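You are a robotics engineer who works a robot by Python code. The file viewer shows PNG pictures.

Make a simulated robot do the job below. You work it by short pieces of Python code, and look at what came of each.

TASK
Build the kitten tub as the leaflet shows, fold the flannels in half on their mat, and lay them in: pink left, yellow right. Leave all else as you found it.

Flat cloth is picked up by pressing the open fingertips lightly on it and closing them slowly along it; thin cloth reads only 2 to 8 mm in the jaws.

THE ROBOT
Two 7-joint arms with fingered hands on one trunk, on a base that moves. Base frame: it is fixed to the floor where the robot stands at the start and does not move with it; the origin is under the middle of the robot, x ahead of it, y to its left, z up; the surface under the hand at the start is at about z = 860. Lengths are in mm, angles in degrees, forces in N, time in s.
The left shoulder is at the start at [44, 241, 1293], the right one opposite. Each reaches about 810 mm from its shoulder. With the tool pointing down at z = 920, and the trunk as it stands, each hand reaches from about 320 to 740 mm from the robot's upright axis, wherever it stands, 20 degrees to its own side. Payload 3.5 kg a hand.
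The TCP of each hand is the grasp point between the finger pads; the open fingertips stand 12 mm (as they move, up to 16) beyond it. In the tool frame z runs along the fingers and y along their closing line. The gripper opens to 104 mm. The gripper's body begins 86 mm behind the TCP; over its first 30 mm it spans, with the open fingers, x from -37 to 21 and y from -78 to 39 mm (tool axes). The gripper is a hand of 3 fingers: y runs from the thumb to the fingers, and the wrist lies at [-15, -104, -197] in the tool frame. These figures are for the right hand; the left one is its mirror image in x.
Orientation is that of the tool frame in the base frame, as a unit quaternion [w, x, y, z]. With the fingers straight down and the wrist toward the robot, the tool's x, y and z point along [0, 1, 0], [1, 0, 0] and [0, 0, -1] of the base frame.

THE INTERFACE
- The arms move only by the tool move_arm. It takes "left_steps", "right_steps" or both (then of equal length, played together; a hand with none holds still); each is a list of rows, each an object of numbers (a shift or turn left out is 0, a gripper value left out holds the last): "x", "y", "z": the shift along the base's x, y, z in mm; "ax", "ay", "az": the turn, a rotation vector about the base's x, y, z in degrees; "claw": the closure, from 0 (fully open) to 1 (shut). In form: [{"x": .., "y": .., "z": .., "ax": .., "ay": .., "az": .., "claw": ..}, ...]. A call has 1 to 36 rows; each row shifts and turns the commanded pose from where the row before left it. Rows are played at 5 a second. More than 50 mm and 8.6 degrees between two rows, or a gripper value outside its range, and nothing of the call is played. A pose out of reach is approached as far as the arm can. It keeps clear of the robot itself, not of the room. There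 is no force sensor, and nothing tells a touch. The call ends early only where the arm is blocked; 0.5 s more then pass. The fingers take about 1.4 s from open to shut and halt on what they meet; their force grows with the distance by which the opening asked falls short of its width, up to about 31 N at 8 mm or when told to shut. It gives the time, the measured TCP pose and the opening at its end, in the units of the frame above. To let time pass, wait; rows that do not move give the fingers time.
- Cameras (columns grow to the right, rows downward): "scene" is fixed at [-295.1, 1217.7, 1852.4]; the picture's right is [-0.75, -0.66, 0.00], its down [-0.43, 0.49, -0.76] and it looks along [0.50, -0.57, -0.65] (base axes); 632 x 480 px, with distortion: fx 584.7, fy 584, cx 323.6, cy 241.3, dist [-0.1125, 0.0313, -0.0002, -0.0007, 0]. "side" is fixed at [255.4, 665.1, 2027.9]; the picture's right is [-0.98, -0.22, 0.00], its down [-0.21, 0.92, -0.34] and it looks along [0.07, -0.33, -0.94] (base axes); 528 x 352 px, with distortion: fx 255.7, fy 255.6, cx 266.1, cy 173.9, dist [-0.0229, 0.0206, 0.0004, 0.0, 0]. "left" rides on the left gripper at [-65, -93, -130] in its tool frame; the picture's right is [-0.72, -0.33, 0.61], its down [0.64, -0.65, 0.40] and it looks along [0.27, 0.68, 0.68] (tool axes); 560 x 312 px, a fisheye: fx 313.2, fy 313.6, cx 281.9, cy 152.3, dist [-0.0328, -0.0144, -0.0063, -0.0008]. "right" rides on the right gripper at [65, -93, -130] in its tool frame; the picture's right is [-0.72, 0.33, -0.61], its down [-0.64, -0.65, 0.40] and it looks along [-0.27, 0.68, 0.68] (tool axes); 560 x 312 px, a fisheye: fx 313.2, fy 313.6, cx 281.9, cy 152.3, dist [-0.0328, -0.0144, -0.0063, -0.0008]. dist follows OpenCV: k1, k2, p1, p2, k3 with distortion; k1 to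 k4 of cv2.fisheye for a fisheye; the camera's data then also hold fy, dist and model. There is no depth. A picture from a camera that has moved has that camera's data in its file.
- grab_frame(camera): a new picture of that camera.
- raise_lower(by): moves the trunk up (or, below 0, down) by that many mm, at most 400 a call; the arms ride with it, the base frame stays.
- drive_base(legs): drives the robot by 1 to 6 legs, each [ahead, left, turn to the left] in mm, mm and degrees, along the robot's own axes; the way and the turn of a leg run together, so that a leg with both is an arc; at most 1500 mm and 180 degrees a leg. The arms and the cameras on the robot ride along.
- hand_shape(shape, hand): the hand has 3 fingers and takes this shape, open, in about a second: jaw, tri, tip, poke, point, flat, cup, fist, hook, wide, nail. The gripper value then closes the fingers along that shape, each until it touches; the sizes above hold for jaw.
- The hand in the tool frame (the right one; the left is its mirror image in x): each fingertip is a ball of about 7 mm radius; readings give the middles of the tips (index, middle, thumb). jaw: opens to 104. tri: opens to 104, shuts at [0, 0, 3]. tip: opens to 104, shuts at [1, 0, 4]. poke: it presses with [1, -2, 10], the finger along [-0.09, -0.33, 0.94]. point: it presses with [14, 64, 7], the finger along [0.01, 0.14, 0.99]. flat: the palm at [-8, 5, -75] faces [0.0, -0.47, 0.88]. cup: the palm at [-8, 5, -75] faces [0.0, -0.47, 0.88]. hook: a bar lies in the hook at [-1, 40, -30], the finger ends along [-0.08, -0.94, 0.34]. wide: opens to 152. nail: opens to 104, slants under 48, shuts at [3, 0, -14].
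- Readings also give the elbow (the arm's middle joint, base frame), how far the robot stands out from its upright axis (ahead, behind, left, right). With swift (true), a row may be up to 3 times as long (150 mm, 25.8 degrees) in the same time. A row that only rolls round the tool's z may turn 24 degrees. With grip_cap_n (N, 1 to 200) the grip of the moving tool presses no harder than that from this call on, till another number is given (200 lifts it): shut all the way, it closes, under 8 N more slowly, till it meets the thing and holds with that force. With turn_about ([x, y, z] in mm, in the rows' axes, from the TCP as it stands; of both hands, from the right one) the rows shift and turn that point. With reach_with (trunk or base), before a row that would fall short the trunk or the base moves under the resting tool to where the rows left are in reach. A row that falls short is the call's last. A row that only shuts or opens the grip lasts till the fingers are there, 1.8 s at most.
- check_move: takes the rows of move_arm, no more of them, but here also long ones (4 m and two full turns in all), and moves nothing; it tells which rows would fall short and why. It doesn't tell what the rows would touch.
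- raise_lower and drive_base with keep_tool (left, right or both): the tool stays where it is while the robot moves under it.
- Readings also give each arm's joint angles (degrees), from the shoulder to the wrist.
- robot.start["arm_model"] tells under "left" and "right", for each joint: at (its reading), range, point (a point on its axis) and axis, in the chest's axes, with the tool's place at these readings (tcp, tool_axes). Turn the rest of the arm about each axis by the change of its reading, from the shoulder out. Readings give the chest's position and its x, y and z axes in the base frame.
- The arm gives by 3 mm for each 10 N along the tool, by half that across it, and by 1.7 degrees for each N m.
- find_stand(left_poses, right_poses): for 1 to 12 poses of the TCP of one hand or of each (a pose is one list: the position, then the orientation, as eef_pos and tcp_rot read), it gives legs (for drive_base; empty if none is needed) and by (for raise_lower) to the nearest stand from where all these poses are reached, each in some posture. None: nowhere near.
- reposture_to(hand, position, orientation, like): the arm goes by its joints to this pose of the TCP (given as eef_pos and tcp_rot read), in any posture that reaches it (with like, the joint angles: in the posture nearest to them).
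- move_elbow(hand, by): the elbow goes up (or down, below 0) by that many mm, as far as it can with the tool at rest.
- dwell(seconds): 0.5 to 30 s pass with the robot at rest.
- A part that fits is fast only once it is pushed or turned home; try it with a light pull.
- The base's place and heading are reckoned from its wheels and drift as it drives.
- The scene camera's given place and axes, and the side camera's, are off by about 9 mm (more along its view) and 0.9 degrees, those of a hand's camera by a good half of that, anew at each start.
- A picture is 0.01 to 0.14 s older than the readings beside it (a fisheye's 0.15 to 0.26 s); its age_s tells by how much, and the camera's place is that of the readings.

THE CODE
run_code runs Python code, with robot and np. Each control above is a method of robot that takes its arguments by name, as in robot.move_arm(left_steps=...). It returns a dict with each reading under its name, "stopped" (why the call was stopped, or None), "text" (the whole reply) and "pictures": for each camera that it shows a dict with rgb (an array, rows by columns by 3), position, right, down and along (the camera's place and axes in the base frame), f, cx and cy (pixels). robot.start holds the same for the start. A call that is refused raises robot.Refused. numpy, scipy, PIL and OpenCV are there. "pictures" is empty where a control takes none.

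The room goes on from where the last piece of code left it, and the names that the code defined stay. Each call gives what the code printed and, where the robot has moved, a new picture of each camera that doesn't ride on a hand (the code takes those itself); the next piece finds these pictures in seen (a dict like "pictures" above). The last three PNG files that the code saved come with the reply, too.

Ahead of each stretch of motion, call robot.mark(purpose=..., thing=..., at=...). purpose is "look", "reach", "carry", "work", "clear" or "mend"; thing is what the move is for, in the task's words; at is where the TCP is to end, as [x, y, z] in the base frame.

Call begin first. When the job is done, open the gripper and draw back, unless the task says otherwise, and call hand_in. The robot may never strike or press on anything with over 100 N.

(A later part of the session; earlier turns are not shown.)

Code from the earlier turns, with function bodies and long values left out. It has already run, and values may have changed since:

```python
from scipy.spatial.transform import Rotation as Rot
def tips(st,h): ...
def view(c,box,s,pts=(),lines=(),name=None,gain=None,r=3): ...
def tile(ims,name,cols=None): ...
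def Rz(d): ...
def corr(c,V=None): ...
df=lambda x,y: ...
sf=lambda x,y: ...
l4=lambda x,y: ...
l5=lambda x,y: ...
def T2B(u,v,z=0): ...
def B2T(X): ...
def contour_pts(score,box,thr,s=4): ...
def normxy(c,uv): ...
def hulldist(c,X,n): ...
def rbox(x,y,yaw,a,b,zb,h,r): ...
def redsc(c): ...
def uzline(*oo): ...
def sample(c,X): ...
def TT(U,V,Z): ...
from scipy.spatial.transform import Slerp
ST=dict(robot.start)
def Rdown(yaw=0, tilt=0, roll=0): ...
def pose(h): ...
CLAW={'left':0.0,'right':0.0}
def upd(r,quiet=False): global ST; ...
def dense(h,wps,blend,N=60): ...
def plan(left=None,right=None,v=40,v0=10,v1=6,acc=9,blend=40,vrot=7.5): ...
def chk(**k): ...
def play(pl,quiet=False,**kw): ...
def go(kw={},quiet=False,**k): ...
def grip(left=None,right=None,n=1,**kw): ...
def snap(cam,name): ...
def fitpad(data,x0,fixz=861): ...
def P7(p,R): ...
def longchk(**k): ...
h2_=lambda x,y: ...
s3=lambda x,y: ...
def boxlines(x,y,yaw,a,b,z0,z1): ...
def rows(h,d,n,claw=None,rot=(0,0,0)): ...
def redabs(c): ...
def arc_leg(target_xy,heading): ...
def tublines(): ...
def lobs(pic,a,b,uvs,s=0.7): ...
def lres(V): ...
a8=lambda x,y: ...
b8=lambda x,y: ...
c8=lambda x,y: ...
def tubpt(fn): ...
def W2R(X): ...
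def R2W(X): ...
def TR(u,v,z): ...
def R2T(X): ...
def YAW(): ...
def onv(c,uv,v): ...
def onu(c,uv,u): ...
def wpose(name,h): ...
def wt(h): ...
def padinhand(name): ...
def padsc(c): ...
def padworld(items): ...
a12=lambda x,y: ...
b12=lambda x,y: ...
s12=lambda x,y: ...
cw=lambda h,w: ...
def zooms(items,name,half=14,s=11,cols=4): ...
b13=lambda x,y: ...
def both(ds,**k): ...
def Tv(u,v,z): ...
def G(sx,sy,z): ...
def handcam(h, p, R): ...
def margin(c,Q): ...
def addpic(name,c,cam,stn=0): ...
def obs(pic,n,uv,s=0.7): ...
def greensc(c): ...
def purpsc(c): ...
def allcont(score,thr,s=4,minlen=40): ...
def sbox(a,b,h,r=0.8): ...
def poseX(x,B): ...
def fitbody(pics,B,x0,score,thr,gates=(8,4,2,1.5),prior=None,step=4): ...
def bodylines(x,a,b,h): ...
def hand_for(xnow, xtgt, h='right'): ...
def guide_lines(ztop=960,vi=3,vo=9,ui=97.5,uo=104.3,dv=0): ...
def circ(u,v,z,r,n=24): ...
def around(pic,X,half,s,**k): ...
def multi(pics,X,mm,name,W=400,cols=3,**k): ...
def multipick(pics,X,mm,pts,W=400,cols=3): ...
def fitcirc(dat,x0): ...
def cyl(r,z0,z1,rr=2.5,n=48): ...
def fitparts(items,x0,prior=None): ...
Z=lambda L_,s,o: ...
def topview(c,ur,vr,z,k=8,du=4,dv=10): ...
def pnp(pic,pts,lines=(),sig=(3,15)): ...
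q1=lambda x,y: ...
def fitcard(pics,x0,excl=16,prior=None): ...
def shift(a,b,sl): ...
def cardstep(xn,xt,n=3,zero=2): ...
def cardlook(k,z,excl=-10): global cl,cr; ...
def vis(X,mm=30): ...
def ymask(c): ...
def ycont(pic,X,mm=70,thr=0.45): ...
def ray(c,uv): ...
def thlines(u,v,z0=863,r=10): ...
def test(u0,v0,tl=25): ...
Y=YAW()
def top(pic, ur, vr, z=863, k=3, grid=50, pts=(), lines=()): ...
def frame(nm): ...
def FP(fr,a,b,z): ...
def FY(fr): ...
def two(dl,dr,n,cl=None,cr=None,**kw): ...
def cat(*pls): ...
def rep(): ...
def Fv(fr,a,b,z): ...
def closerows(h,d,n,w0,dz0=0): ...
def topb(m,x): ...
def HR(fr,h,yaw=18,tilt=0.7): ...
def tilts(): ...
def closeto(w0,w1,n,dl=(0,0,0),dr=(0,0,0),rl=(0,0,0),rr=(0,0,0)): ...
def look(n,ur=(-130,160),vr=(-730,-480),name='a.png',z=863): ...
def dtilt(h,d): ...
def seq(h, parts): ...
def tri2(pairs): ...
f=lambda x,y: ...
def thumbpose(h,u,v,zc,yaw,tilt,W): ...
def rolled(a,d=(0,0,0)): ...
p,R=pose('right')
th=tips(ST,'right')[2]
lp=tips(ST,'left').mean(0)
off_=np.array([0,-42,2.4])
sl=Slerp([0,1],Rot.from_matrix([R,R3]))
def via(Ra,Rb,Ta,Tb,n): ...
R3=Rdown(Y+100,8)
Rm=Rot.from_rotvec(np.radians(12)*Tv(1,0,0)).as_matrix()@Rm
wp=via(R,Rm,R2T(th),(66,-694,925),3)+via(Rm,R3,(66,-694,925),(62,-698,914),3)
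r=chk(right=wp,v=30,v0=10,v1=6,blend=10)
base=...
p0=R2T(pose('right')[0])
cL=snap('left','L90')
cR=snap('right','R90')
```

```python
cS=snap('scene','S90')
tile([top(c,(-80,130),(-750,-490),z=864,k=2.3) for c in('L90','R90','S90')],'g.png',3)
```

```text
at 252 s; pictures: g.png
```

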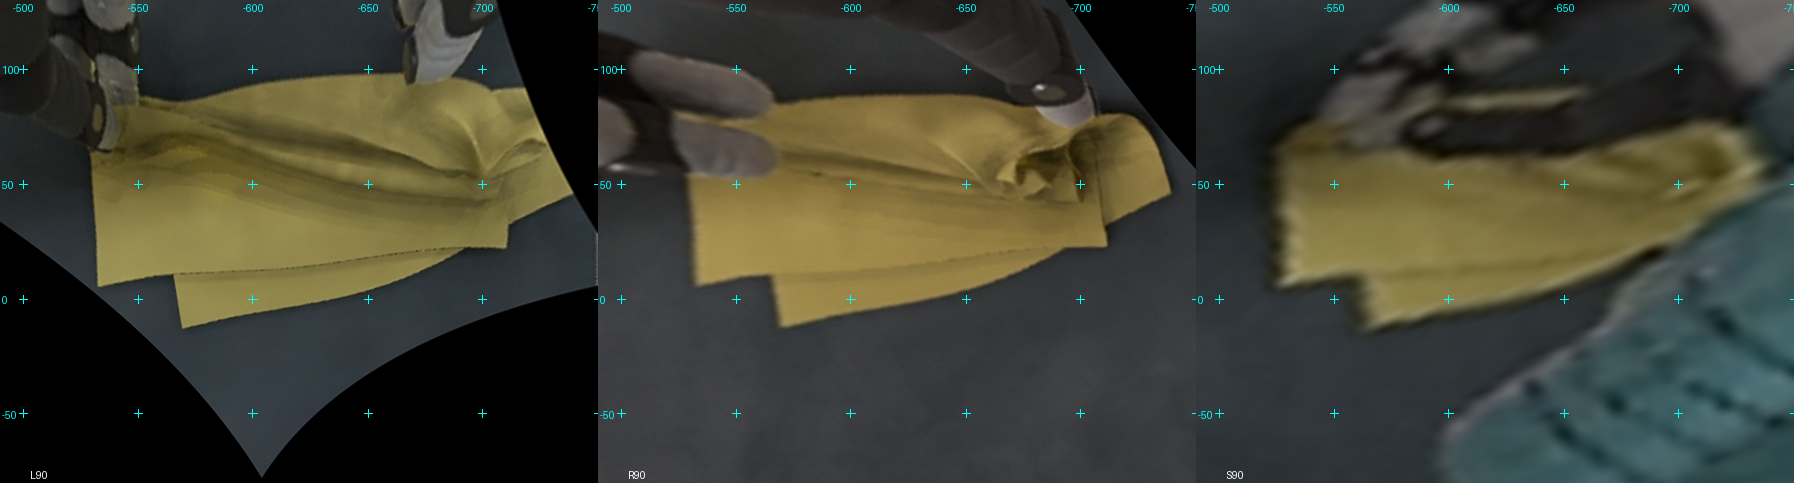

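```python
play(dict(left_steps=seq('left',[(1,(0,0,-5),0,0),(2,(0,0,0),28,0)])),quiet=True)
p,R=pose('left'); pr,Rr=pose('right')
pR,RR=thumbpose('right',35,-700,892,14,3,100)
mv=dict(left=[(p+[0,0,24],R,cw('left',30))],right=[(pR,RR,cw('right',100))])
r=chk(**mv,v=40,v1=8)
if 'every row' in r['text']:
    pl=plan(**mv,v=40,v1=8); n=len(pl['right_steps']); pl['left_steps']=seq('left',[(3,(0,0,24),30,0),(n-3,(0,0,0),30,0)])
    play(pl,quiet=True); rep()
    look(91,name='h.png',vr=(-750,-500))
```

```text
rows [15, 15]
every row is in reach
left fingertips at the last pose, as now bent (base frame): [[509.0, -252.0, 900.0], [509.0, -235.0, 900.0], [466.0, -246.0, 899.0]]
right fingertips at the last pose, as now bent (base frame): [[572.0, -364.0, 895.0], [579.0, -379.0, 895.0], [496.0, -403.0, 892.0]]
left [  64.2 -539.8  903.2] w 28.3 tips z [900.3 899.6 899.1] [[-6.0, 22.0, 3.7], [11.0, 22.4, 4.5], [0.3, -22.9, 3.2]]
right [  89.5 -685.1  897.3] w 97.5 tips z [897.5 895.6 893. ] [[6.0, 56.5, 2.6], [-11.4, 57.5, 4.4], [-0.7, -58.5, 1.4]]
at 257 s; pictures: scene, side, h.png
```

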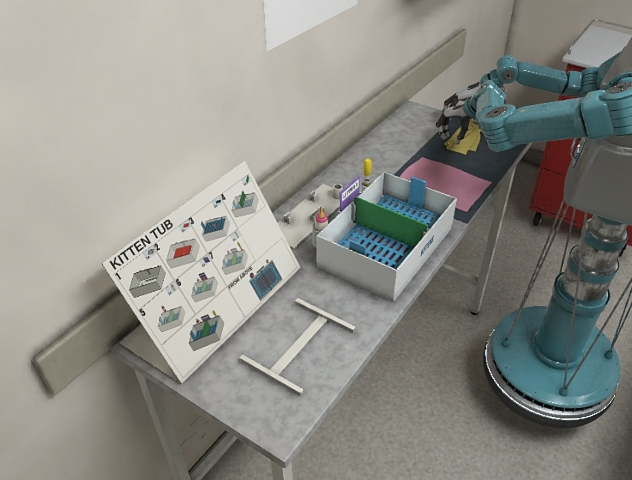

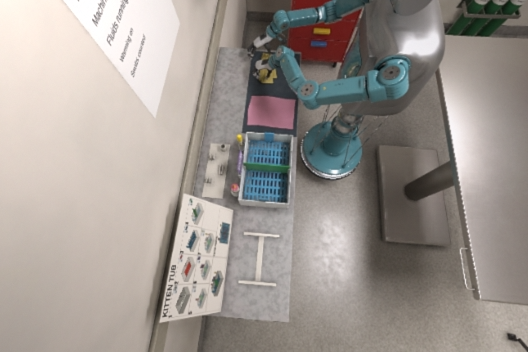

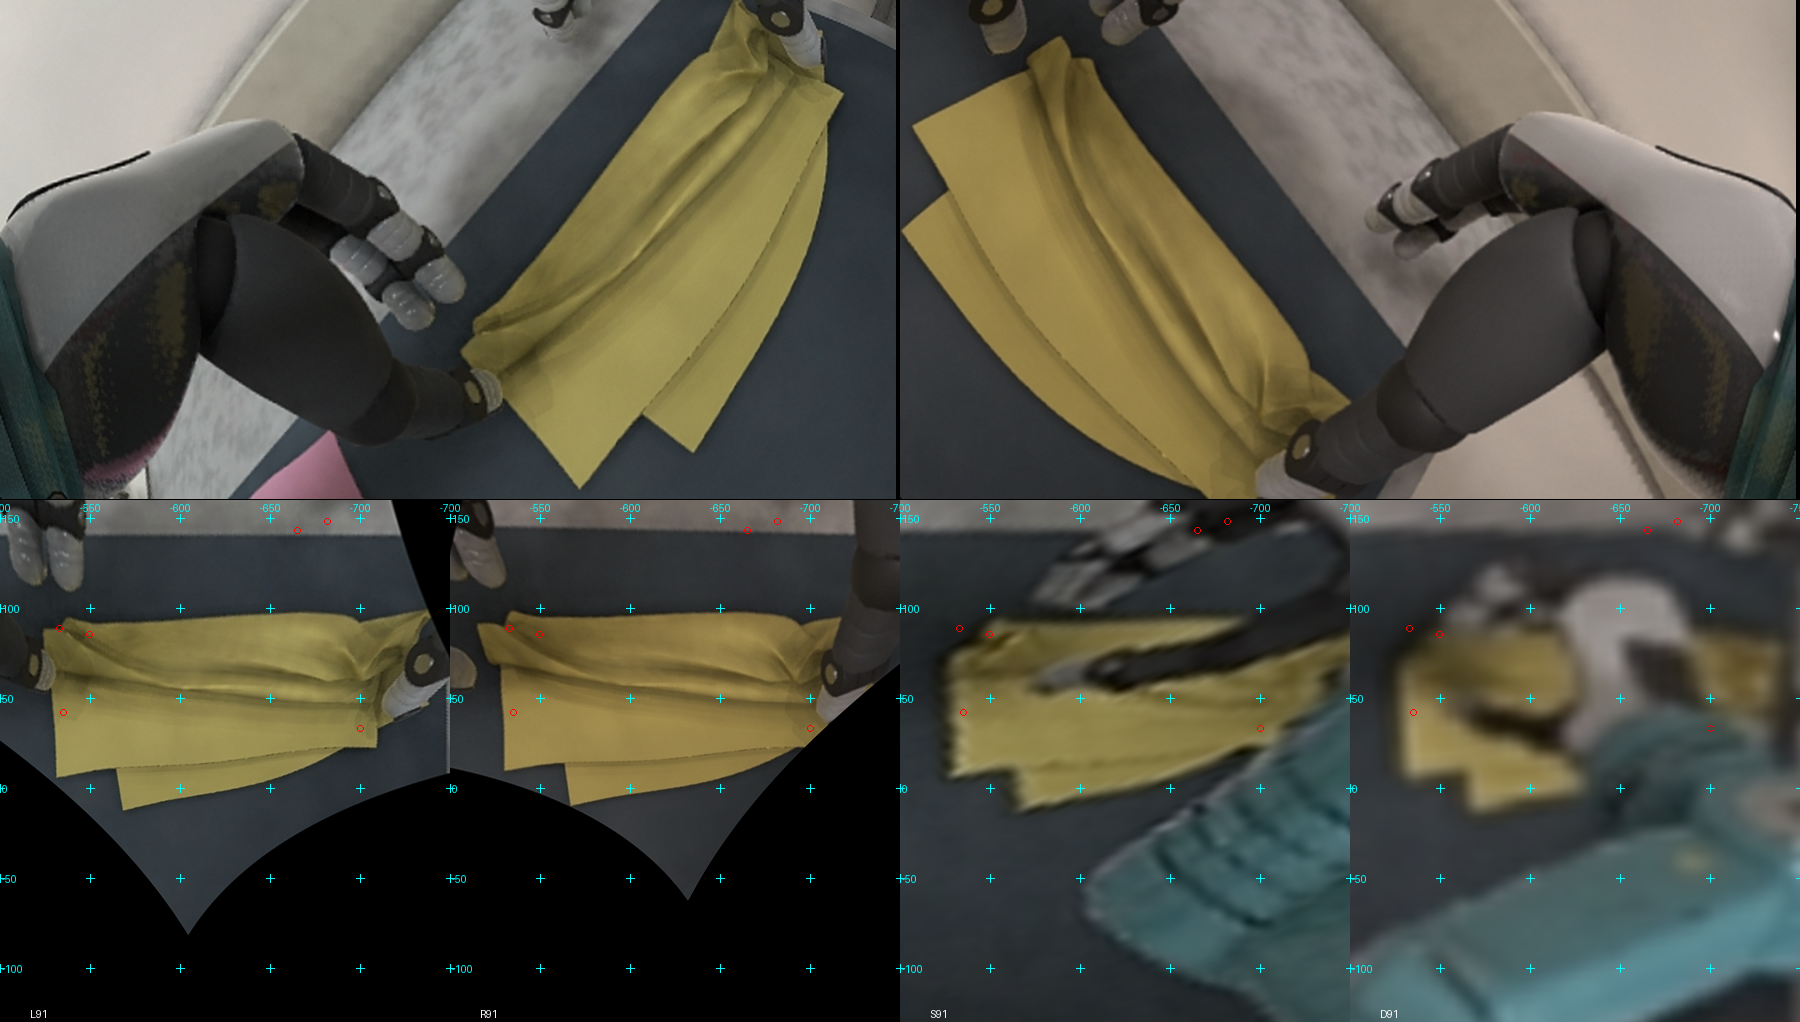

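```python
robot.mark(purpose="mend",thing="yellow flannel",at=TR(15,-683,876).tolist())
pL,RL=thumbpose('left',28,-546,876,-10,4,100); pR,RR=thumbpose('right',38,-696,876,14,4,100)
mv=dict(left=[(pL+[0,0,18],RL,cw('left',100)),(pL,RL,cw('left',100))],right=[(pR+[0,0,10],RR,cw('right',100)),(pR,RR,cw('right',100))])
pl=plan(**mv,v=20,v1=4,blend=8)
play(cat(pl,two((0,0,0),(0,0,0),1,cw('left',100),cw('right',100))),quiet=True); rep()
zl,zr=pose('left')[0][2],pose('right')[0][2]; zt=868.3+2.3+57*np.sin(np.radians(4)); print('aim',zt)
play(two((0,0,zt-zl),(0,0,zt-zr),3),quiet=True); rep(); tilts()
play(cat(two(Tv(-62,3,0),Tv(-76,2,0),10),two((0,0,0),(0,0,0),1)),quiet=True); rep(); tilts()
look(92,name='a.png',vr=(-750,-500))
```

```text
left [  82.7 -556.   883.1] w 96.5 tips z [882.8 883.4 877.2] [[-5.7, 53.8, 3.9], [11.2, 57.1, 3.5], [0.3, -58.4, 2.0]]
right [  92.5 -683.1  883.2] w 97.5 tips z [884.6 882.9 877.7] [[6.0, 56.5, 2.6], [-11.4, 57.5, 4.4], [-0.7, -58.5, 1.4]]
aim 874.5761190034151
left [  83.6 -555.3  876.1] w 96.5 tips z [875.5 876.2 870.1] [[-5.7, 53.8, 3.9], [11.2, 57.1, 3.5], [0.6, -58.7, 2.4]]
right [  94.2 -682.6  877.6] w 97.0 tips z [878.7 877.  872.5] [[6.0, 56.5, 2.6], [-11.4, 57.5, 4.4], [-0.9, -59.0, 1.2]]
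[('left', 3.56), ('right', 3.75)]
left [  23.7 -553.2  877.5] w 88.1 tips z [876.3 877.6 872.1] [[-6.2, 55.0, 4.6], [11.2, 57.1, 3.5], [-1.9, -45.6, 2.6]]
right [  20.4 -680.4  877.1] w 97.4 tips z [878.4 876.7 871.1] [[6.0, 56.5, 2.6], [-11.4, 57.5, 4.4], [0.2, -58.2, 2.0]]
[('left', 3.56), ('right', 3.94)]
at 264 s; pictures: scene, side, a.png
```

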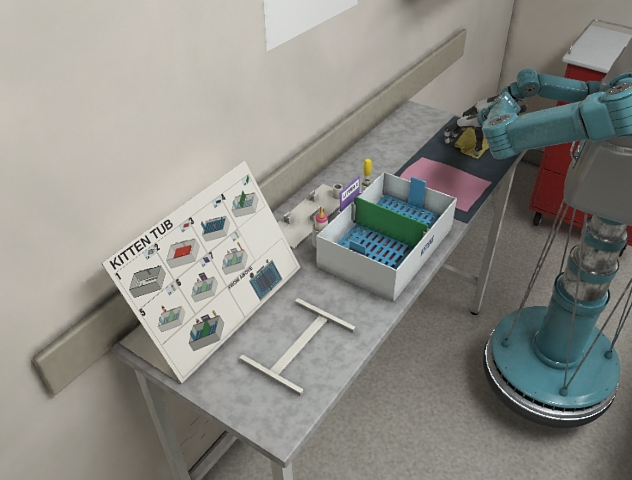

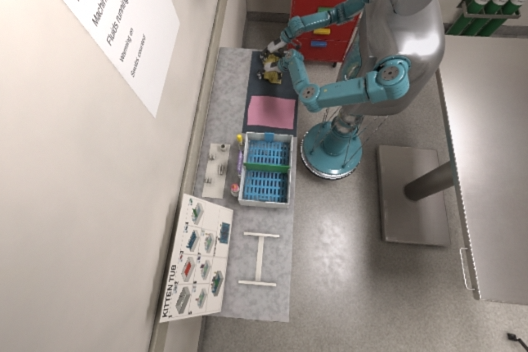

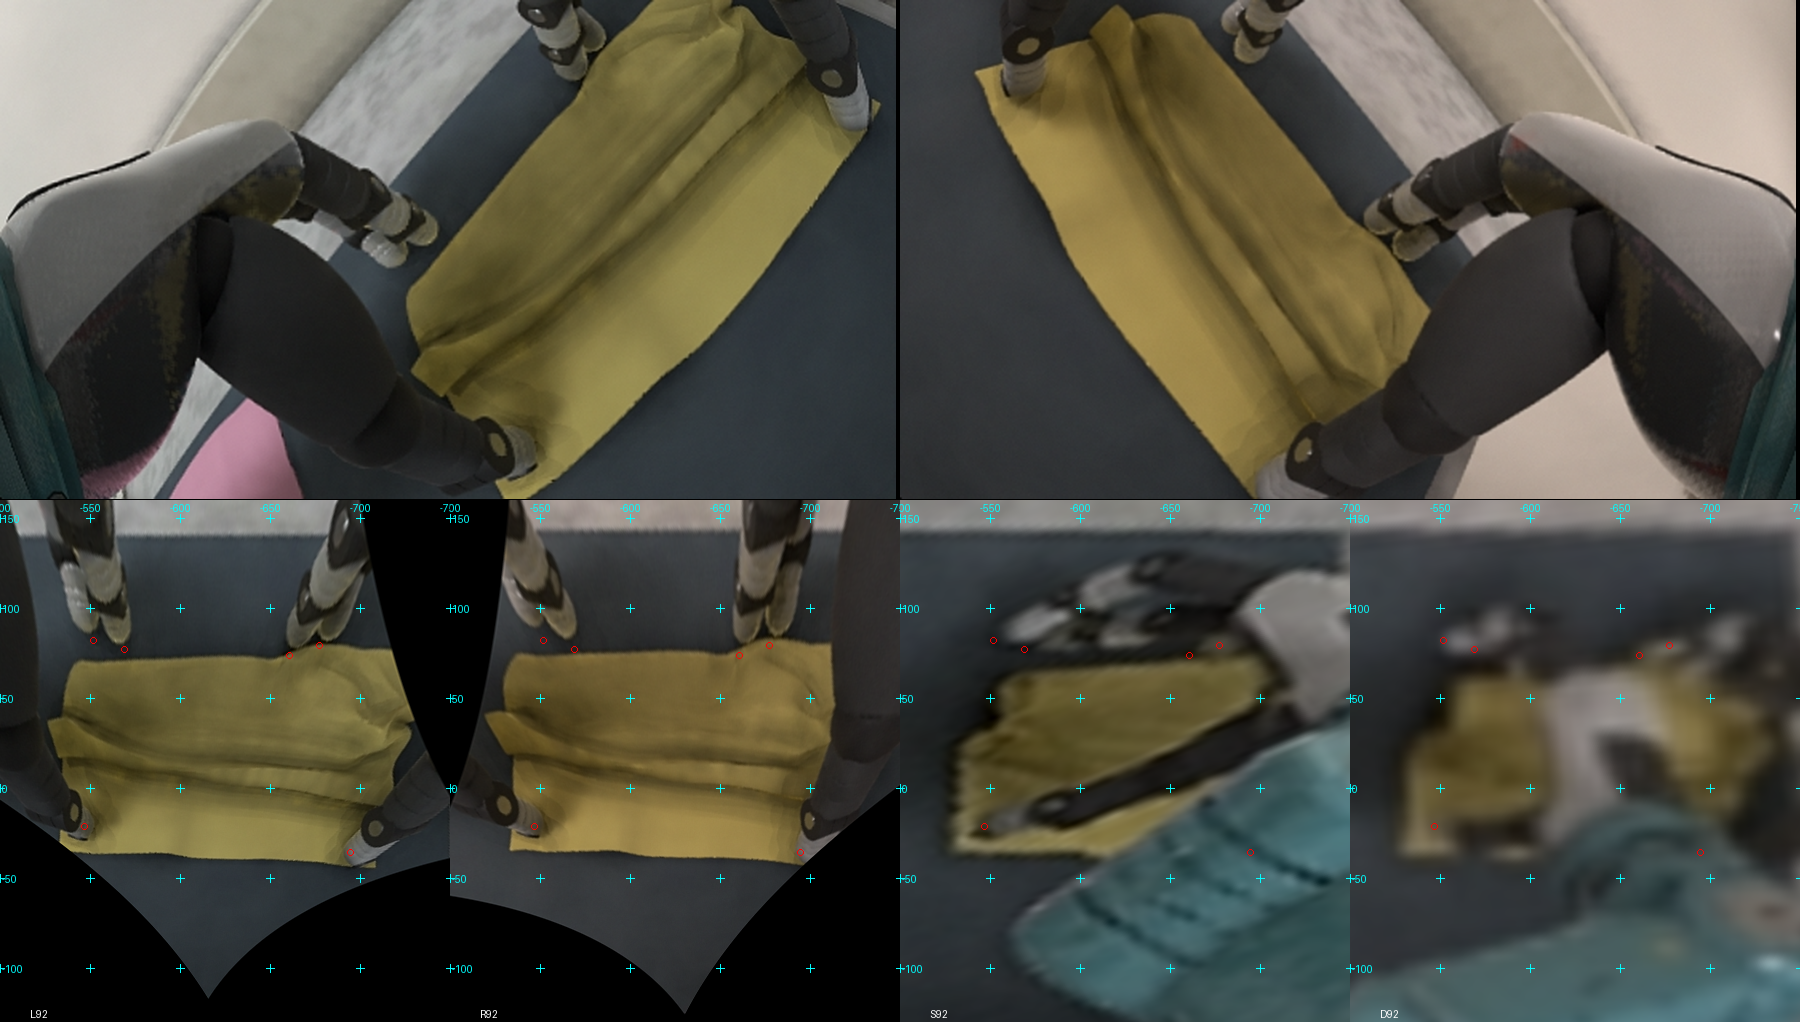

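```python
def handpose(h,u,v,z,yaw,tilt): return TR(u,v,z),Rdown(Y+yaw,tilt)
mv={}
for h,(u,v,W,yw) in dict(left=(23,-554,56,-10),right=(19,-683,64,12)).items():
    p,R=pose(h); P,Rn=handpose(h,u,v,884,yw,1.5)
    mv[h]=[(p+[0,0,22],R,cw(h,94)),(P+[0,0,16],Rn,cw(h,W)),(P,Rn,cw(h,W))]
pl=plan(**mv,v=20,v1=4,blend=8)
play(cat(pl,two((0,0,0),(0,0,0),1,cw('left',56),cw('right',64))),quiet=True); rep()
zl,zr=pose('left')[0][2],pose('right')[0][2]; zt=873.0
play(two((0,0,zt-zl),(0,0,zt-zr),3),quiet=True); rep(); tilts()
cL=snap('left','L93'); cR=snap('right','R93')
play(dict(left_steps=seq('left',[(8,Tv(-24,4,0),104,0),(1,(0,0,0),104,0)]),right_steps=seq('right',[(8,Tv(-21,-4,0),106,0),(1,(0,0,0),106,0)])),quiet=True); rep(); tilts()
look(94,name='b.png',vr=(-750,-500)); tile([view(cL,(0,0,560,312),1.6),view(cR,(0,0,560,312),1.6)],'c.png',2)
```

```text
left [  19.9 -553.6  880.5] w 54.3 tips z [877.9 877.5 876.3] [[-5.4, 35.1, 3.8], [10.9, 34.9, 4.3], [0.3, -34.7, 3.0]]
right [  15.5 -683.8  881.9] w 64.0 tips z [878.9 878.9 877.7] [[6.1, 38.6, 4.2], [-12.1, 38.4, 4.1], [-0.5, -39.7, 3.0]]
left [  20.9 -554.2  875.8] w 55.6 tips z [873.1 872.7 871.2] [[-5.4, 35.1, 3.8], [10.9, 34.9, 4.3], [0.9, -36.4, 3.4]]
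right [  15.4 -682.6  875.8] w 64.0 tips z [872.6 872.6 871.9] [[6.1, 38.6, 4.2], [-12.1, 38.4, 4.1], [-1.2, -39.9, 2.9]]
[('left', 1.86), ('right', 1.43)]
left [  -4.7 -550.9  874.6] w 98.6 tips z [873.6 872.  871.8] [[-6.3, 58.3, 2.9], [10.9, 59.0, 4.5], [-0.2, -61.5, 0.8]]
right [  -5.8 -687.2  873.8] w 103.1 tips z [870.4 872.2 870.4] [[5.9, 52.9, 5.0], [-10.5, 56.6, 3.2], [0.7, -60.0, 1.6]]
[('left', 1.86), ('right', 1.68)]
at 272 s; pictures: scene, side, b.png, c.png
```

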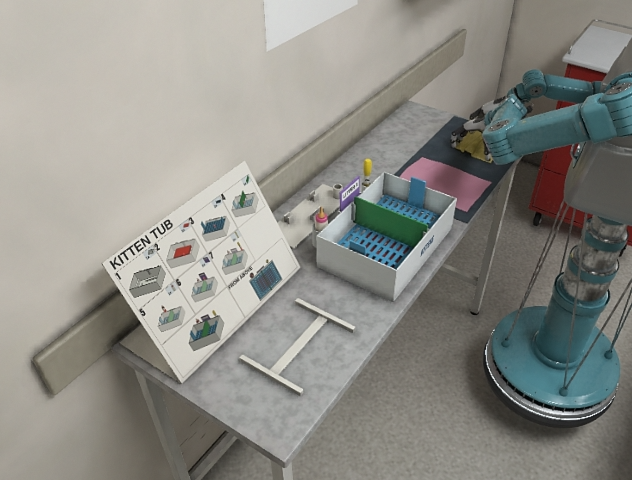

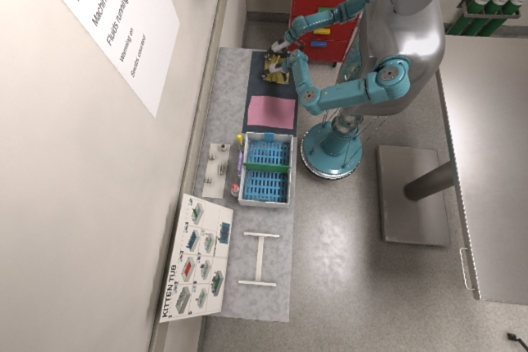

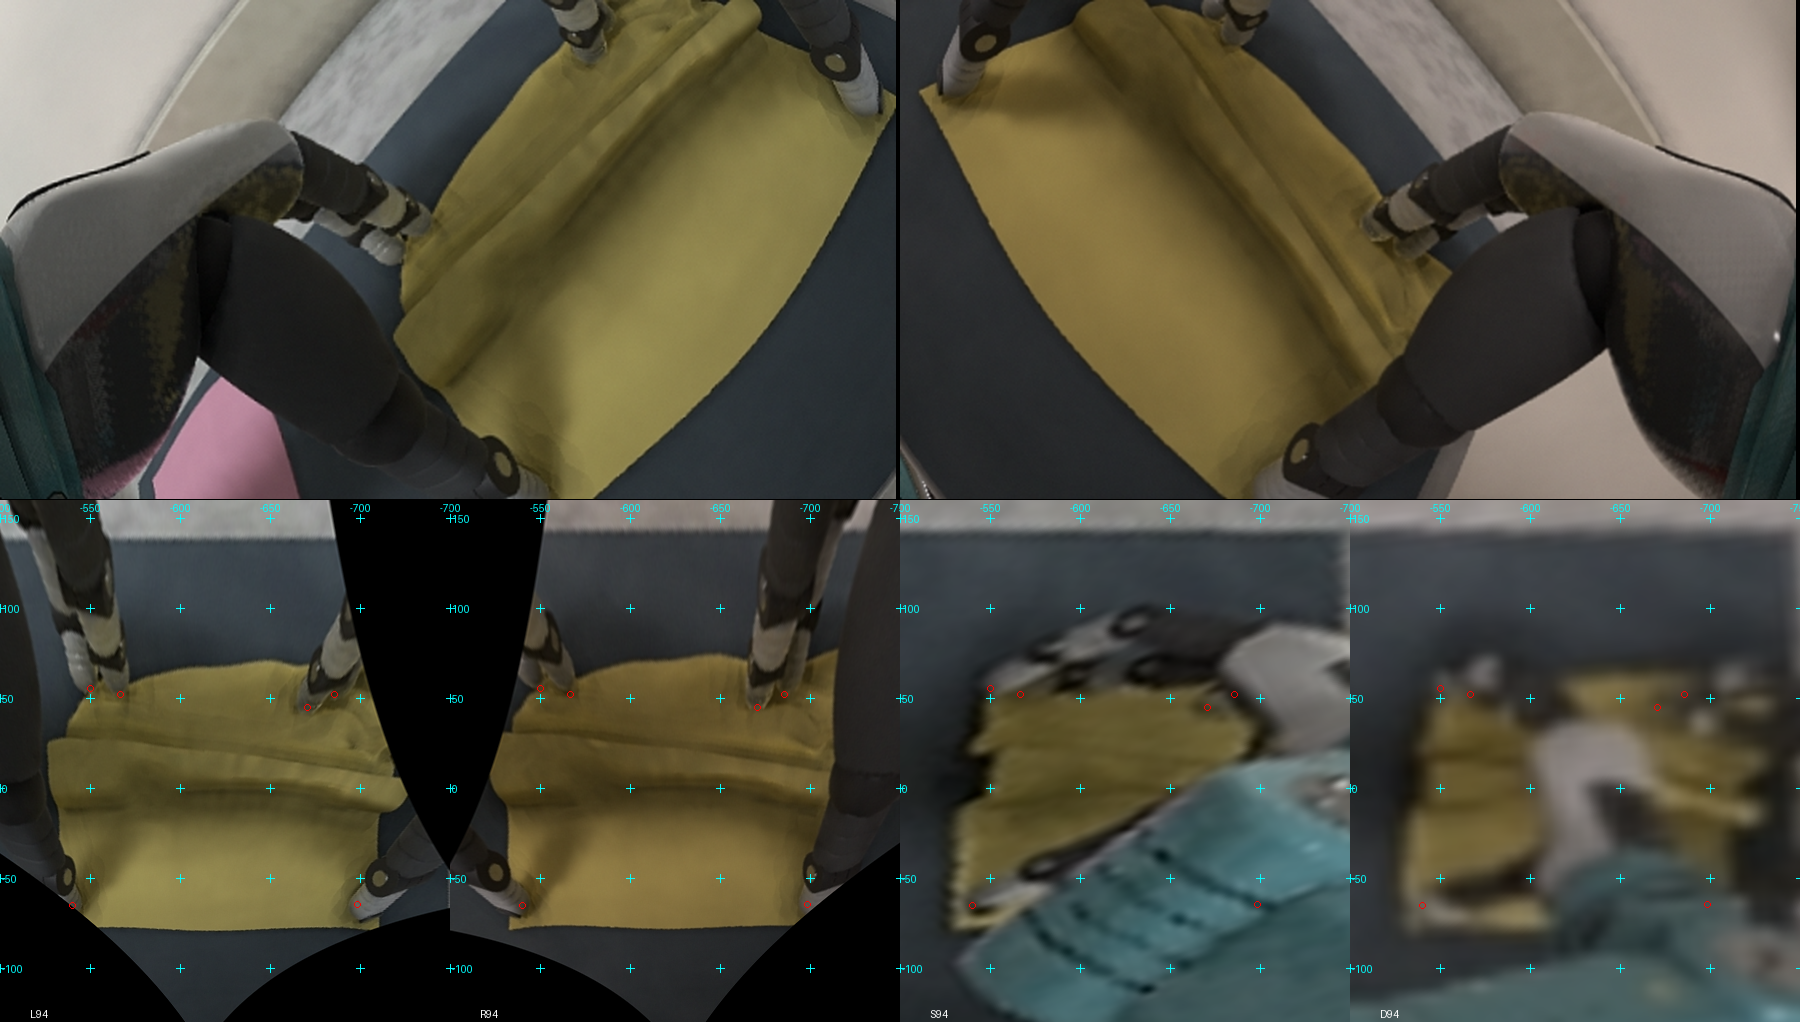

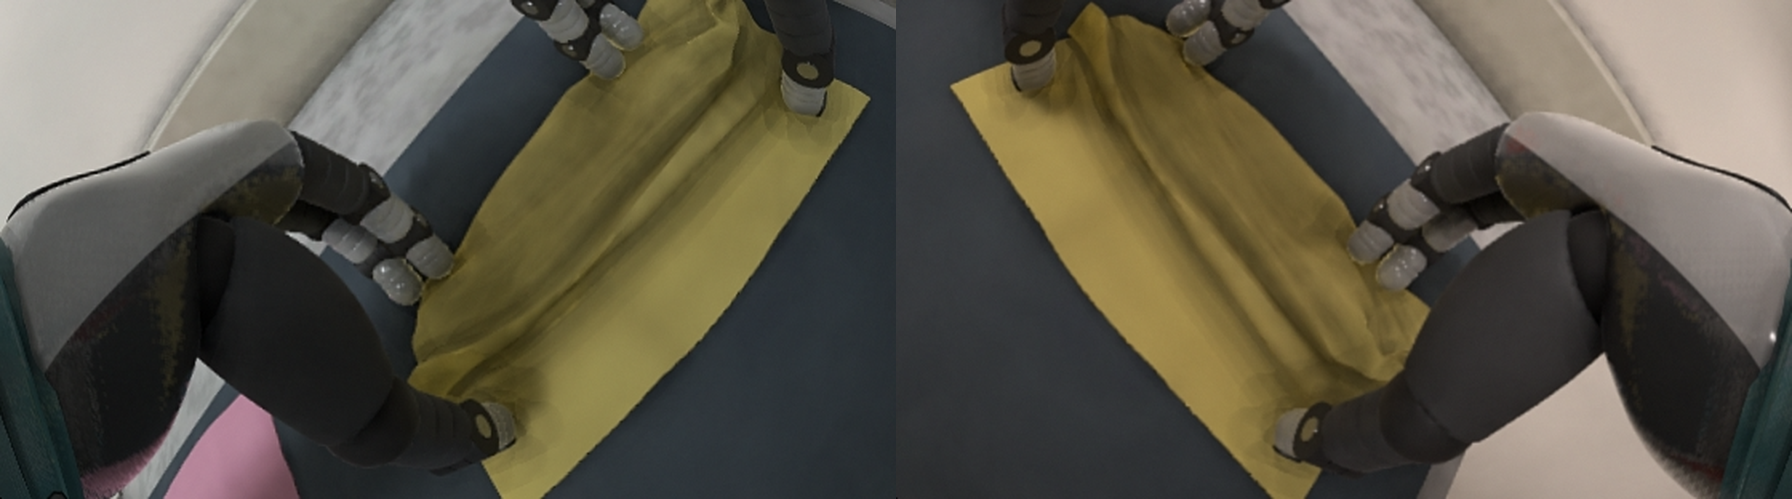

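```python
robot.mark(purpose="reach",thing="yellow flannel",at=TR(-30,-696,875).tolist())
mv={}
for h,(u,v,W,yw) in dict(left=(-44,-546.5,40,-7),right=(-44,-696.5,40,7)).items():
    p,R=pose(h); P,Rn=handpose(h,u,v,884,yw,2.5)
    mv[h]=[(p+[0,0,30],R,cw(h,98)),(P+[0,0,22],Rn,cw(h,W)),(P,Rn,cw(h,W))]
pl=plan(**mv,v=20,v1=4,blend=8)
play(cat(pl,two((0,0,0),(0,0,0),1,cw('left',40),cw('right',40))),quiet=True); rep()
pl_,pr_=R2T(pose('left')[0]),R2T(pose('right')[0]); zt=873.8
play(two(Tv(-44-pl_[0],-546.5-pl_[1],zt-pl_[2]),Tv(-44-pr_[0],-696.5-pr_[1],zt-pr_[2]),3),quiet=True); rep(); tilts()
look(95,name='d.png',vr=(-750,-500))
```

```text
left [ -43.1 -547.2  883.5] w 39.4 tips z [880.9 880.  878.8] [[-5.8, 27.2, 3.8], [10.7, 27.1, 4.8], [0.6, -27.9, 3.4]]
right [ -44.2 -697.   881.4] w 39.5 tips z [878.6 878.7 877.2] [[6.6, 26.0, 3.9], [-11.3, 27.1, 3.8], [0.1, -26.5, 3.1]]
left [ -43.7 -547.   876.3] w 40.3 tips z [873.6 872.7 871.6] [[-5.8, 27.2, 3.8], [10.7, 27.1, 4.8], [1.4, -27.1, 3.6]]
right [ -43.7 -695.8  876.3] w 40.6 tips z [872.6 873.7 873. ] [[6.3, 27.5, 4.9], [-11.3, 27.1, 3.8], [0.1, -27.9, 2.1]]
[('left', 2.43), ('right', 2.45)]
at 275 s; pictures: scene, side, d.png
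```

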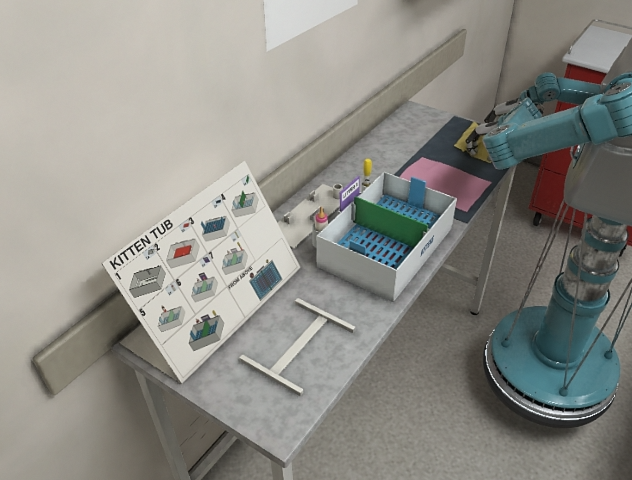

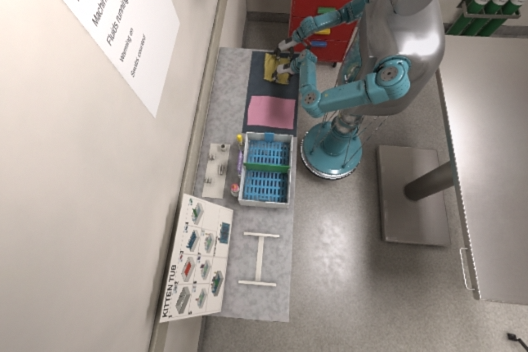

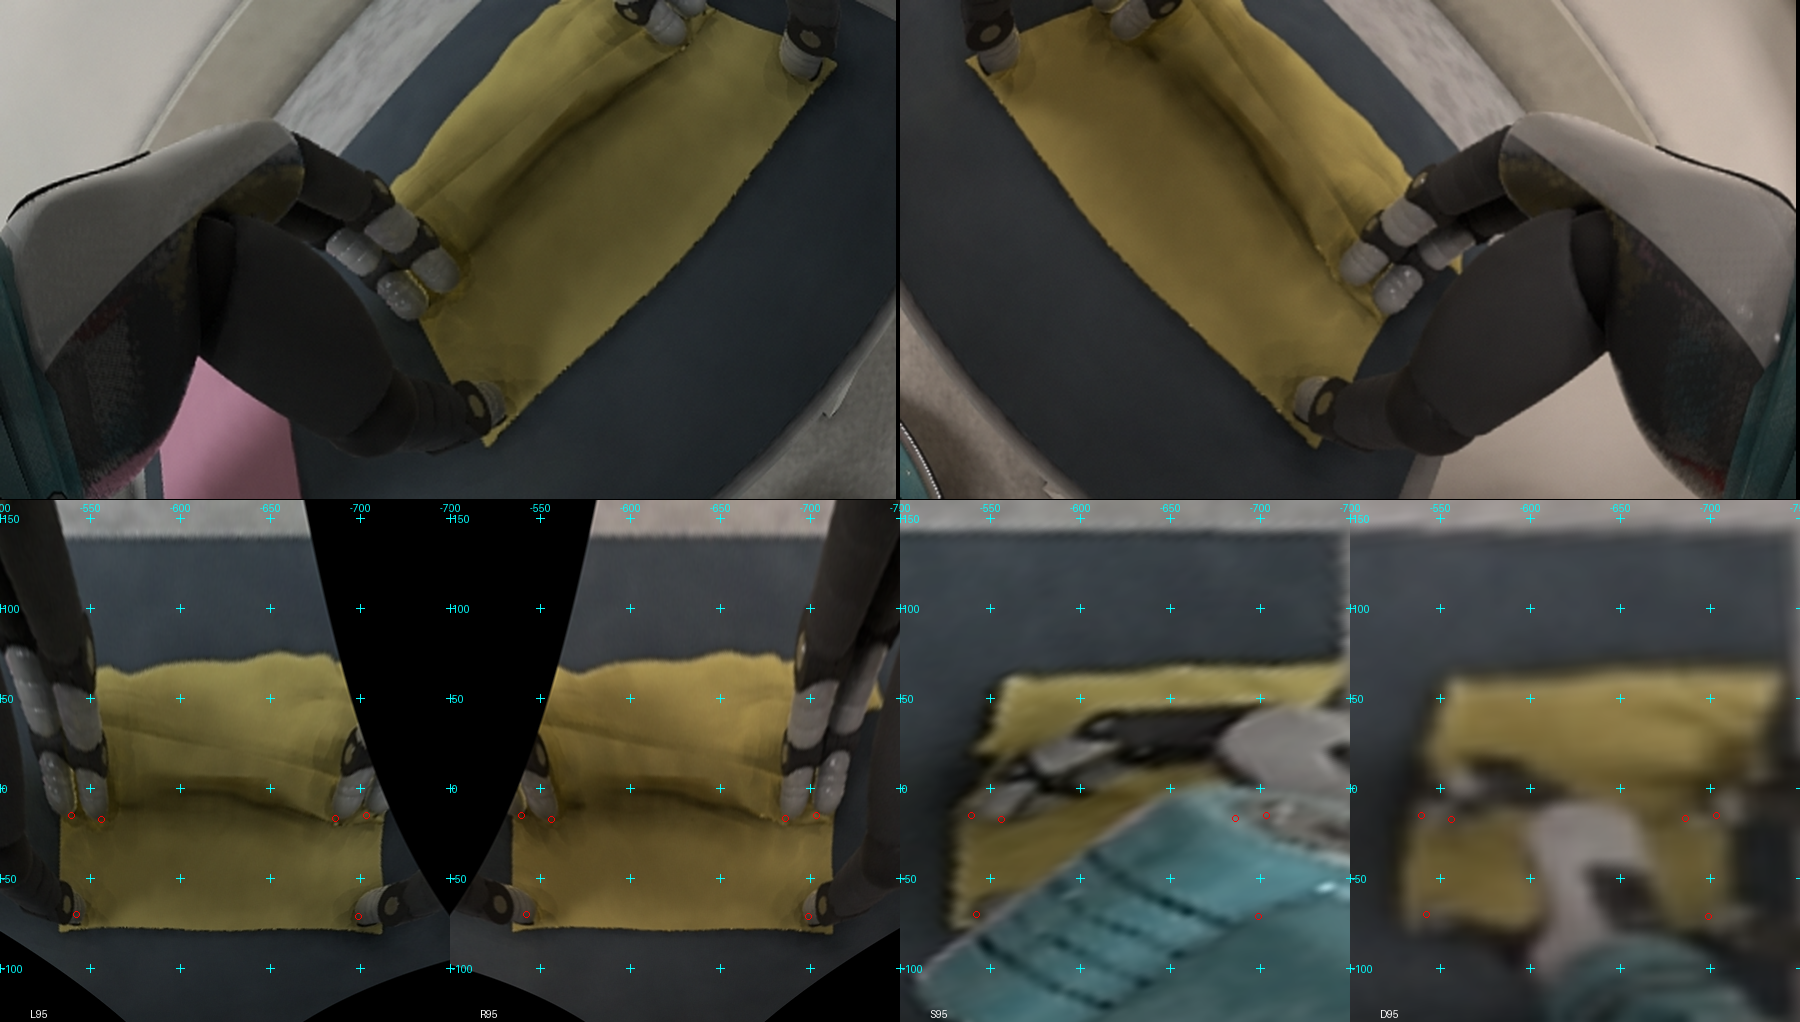

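```python
import inspect
rep()
```

```text
left [ -43.7 -547.   876.3] w 40.3 tips z [873.6 872.7 871.6] [[-5.8, 27.2, 3.8], [10.7, 27.1, 4.8], [1.4, -27.1, 3.6]]
right [ -43.7 -695.8  876.3] w 40.6 tips z [872.6 873.7 873. ] [[6.3, 27.5, 4.9], [-11.3, 27.1, 3.8], [0.1, -27.9, 2.1]]
at 275 s; pictures: none, as the robot has not moved
```

```python
robot.mark(purpose='reach',thing='yellow flannel',at=[float(x) for x in TR(-30,-547,876)])
pl=dict(left_steps=seq('left',[(8,Tv(14,0,0),6,0),(2,Tv(2,0,0),0,0)]),right_steps=seq('right',[(8,Tv(14,0,0),6,0),(2,Tv(2,0,0),0,0)]))
print(pl['left_steps'][0],pl['right_steps'][0],CLAW)
r=play(pl,grip_cap_n=13)
rep()
look(96)
```

```text
{'x': np.float64(1.727949260453804), 'y': np.float64(0.2769320373253181), 'z': np.float64(0.0), 'ax': np.float64(-0.0), 'ay': np.float64(0.0), 'az': np.float64(0.0), 'claw': 0.65625} {'x': np.float64(1.727949260453804), 'y': np.float64(0.2769320373253181), 'z': np.float64(0.0), 'ax': np.float64(-0.0), 'ay': np.float64(0.0), 'az': np.float64(-0.0), 'claw': 0.7632450331125828} {'left': 0.6153846153846154, 'right': 0.7350993377483444}
left [ 398.2 -266.6  874.4] yaw 1.8 z [0.045, 0.001, -0.999] w 7.6 q [57.3, 2.8, -91.8, 85.8, 14.1, -78.5, 84.7]
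right [ 422.6 -412.7  874.7] yaw 15.9 z [0.04, 0.013, -0.999] w 11.0 q [10.5, 35.0, -27.6, 113.3, 15.1, -65.5, 31.2]
t 277.8 base [-53.6, -255.6, 8.9] chest [-26.6, -256.4, 1293.1]
left [ -28.1 -546.   874.4] w 7.6 tips z [873.1 872.9 873.8] [[-4.8, 6.2, 1.6], [10.8, 8.4, 1.9], [-1.3, -3.5, 0.4]]
right [ -27.1 -694.2  874.7] w 11.0 tips z [872.4 873.1 873.2] [[6.1, 7.9, 2.6], [-10.8, 10.3, 2.0], [0.6, -5.6, 1.3]]
at 278 s; pictures: scene, side, a.png
```

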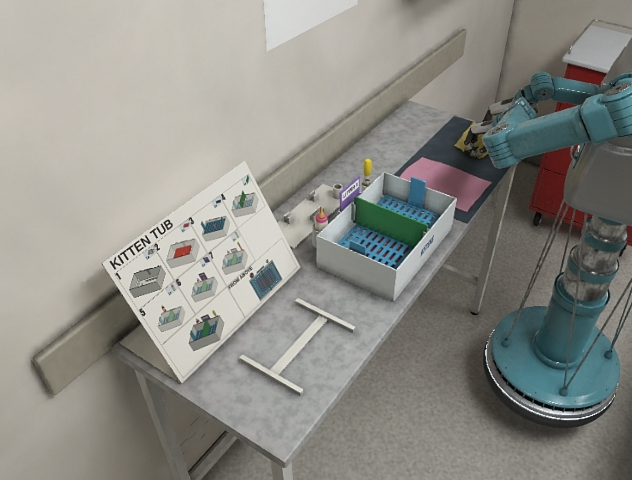

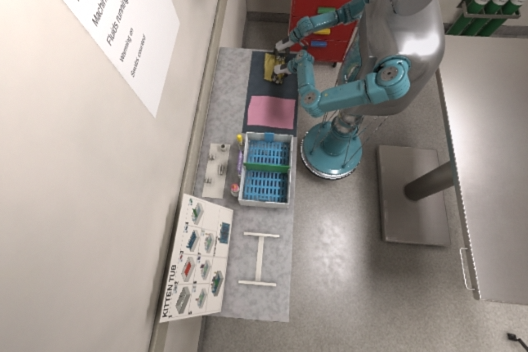

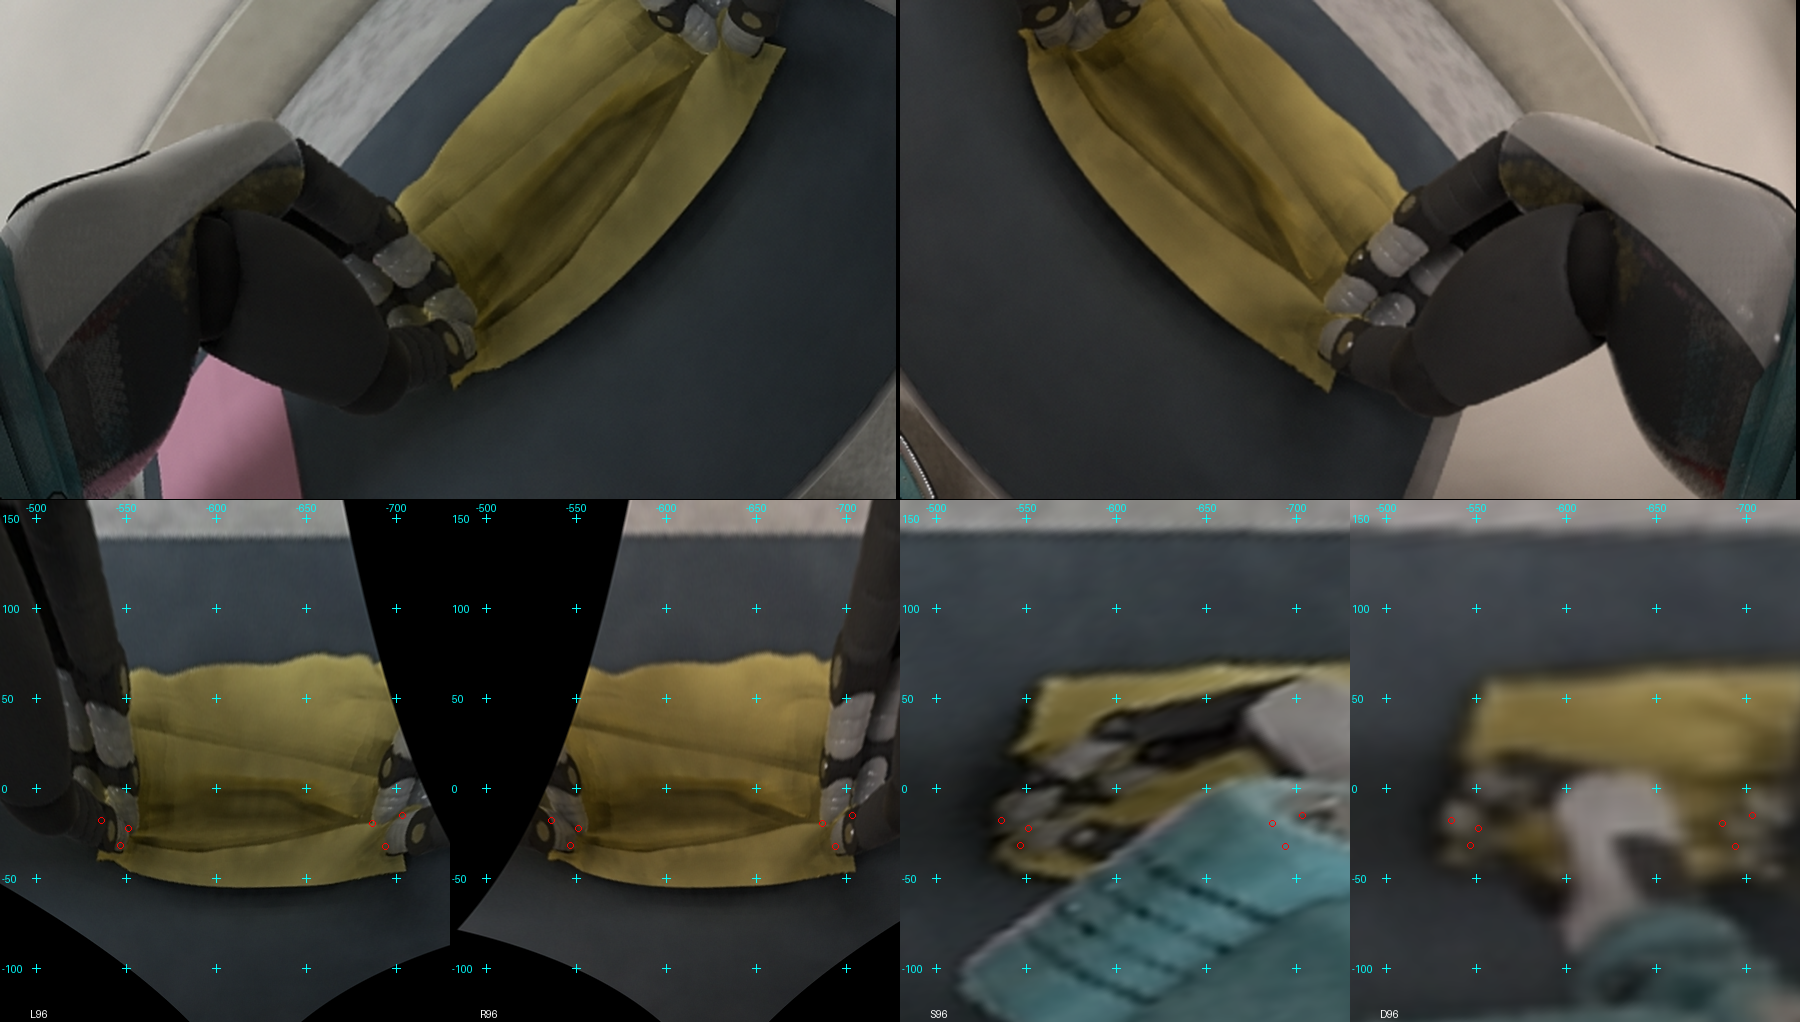

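```python
robot.mark(purpose='work',thing='yellow flannel',at=[float(x) for x in TR(-25,-540,920)])
pl=cat(two(Tv(0,0,12),Tv(0,0,12),2,1,1),two(Tv(0,0,34),Tv(0,0,34),3,1,1))
print(pl['left_steps'])
r=play(pl)
rep()
look(97)
```

```text
[{'x': np.float64(0.0), 'y': np.float64(0.0), 'z': np.float64(6.0), 'ax': 0.0, 'ay': 0.0, 'az': 0.0, 'claw': 1}, {'x': np.float64(0.0), 'y': np.float64(0.0), 'z': np.float64(6.0), 'ax': 0.0, 'ay': 0.0, 'az': 0.0, 'claw': 1}, {'x': np.float64(0.0), 'y': np.float64(0.0), 'z': np.float64(11.333333333333334), 'ax': 0.0, 'ay': 0.0, 'az': 0.0, 'claw': 1}, {'x': np.float64(0.0), 'y': np.float64(0.0), 'z': np.float64(11.333333333333334), 'ax': 0.0, 'ay': 0.0, 'az': 0.0, 'claw': 1}, {'x': np.float64(0.0), 'y': np.float64(0.0), 'z': np.float64(11.333333333333334), 'ax': 0.0, 'ay': 0.0, 'az': 0.0, 'claw': 1}]
left [ 397.4 -265.3  918.3] yaw 2.0 z [0.044, 0.005, -0.999] w 0.0 q [60.9, 3.8, -89.3, 91.9, 17.9, -84.4, 83.4]
right [ 421.9 -413.7  919.5] yaw 15.9 z [0.04, 0.013, -0.999] w 7.1 q [13.3, 36.4, -25.8, 119.7, 18.6, -73.5, 31.5]
t 279.7 base [-53.6, -255.6, 8.9] chest [-27.1, -255.8, 1294.3]
left [ -28.7 -544.6  918.3] w 0.0 tips z [915.5 916.1 917.2] [[-5.3, 2.5, 2.9], [10.1, 3.3, 2.4], [0.0, -0.5, 1.1]]
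right [ -28.  -695.   919.5] w 7.1 tips z [916.2 918.7 917.4] [[5.7, 8.5, 3.7], [-10.9, 9.1, 1.2], [1.3, -4.1, 1.9]]
at 280 s; pictures: scene, side, a.png
```

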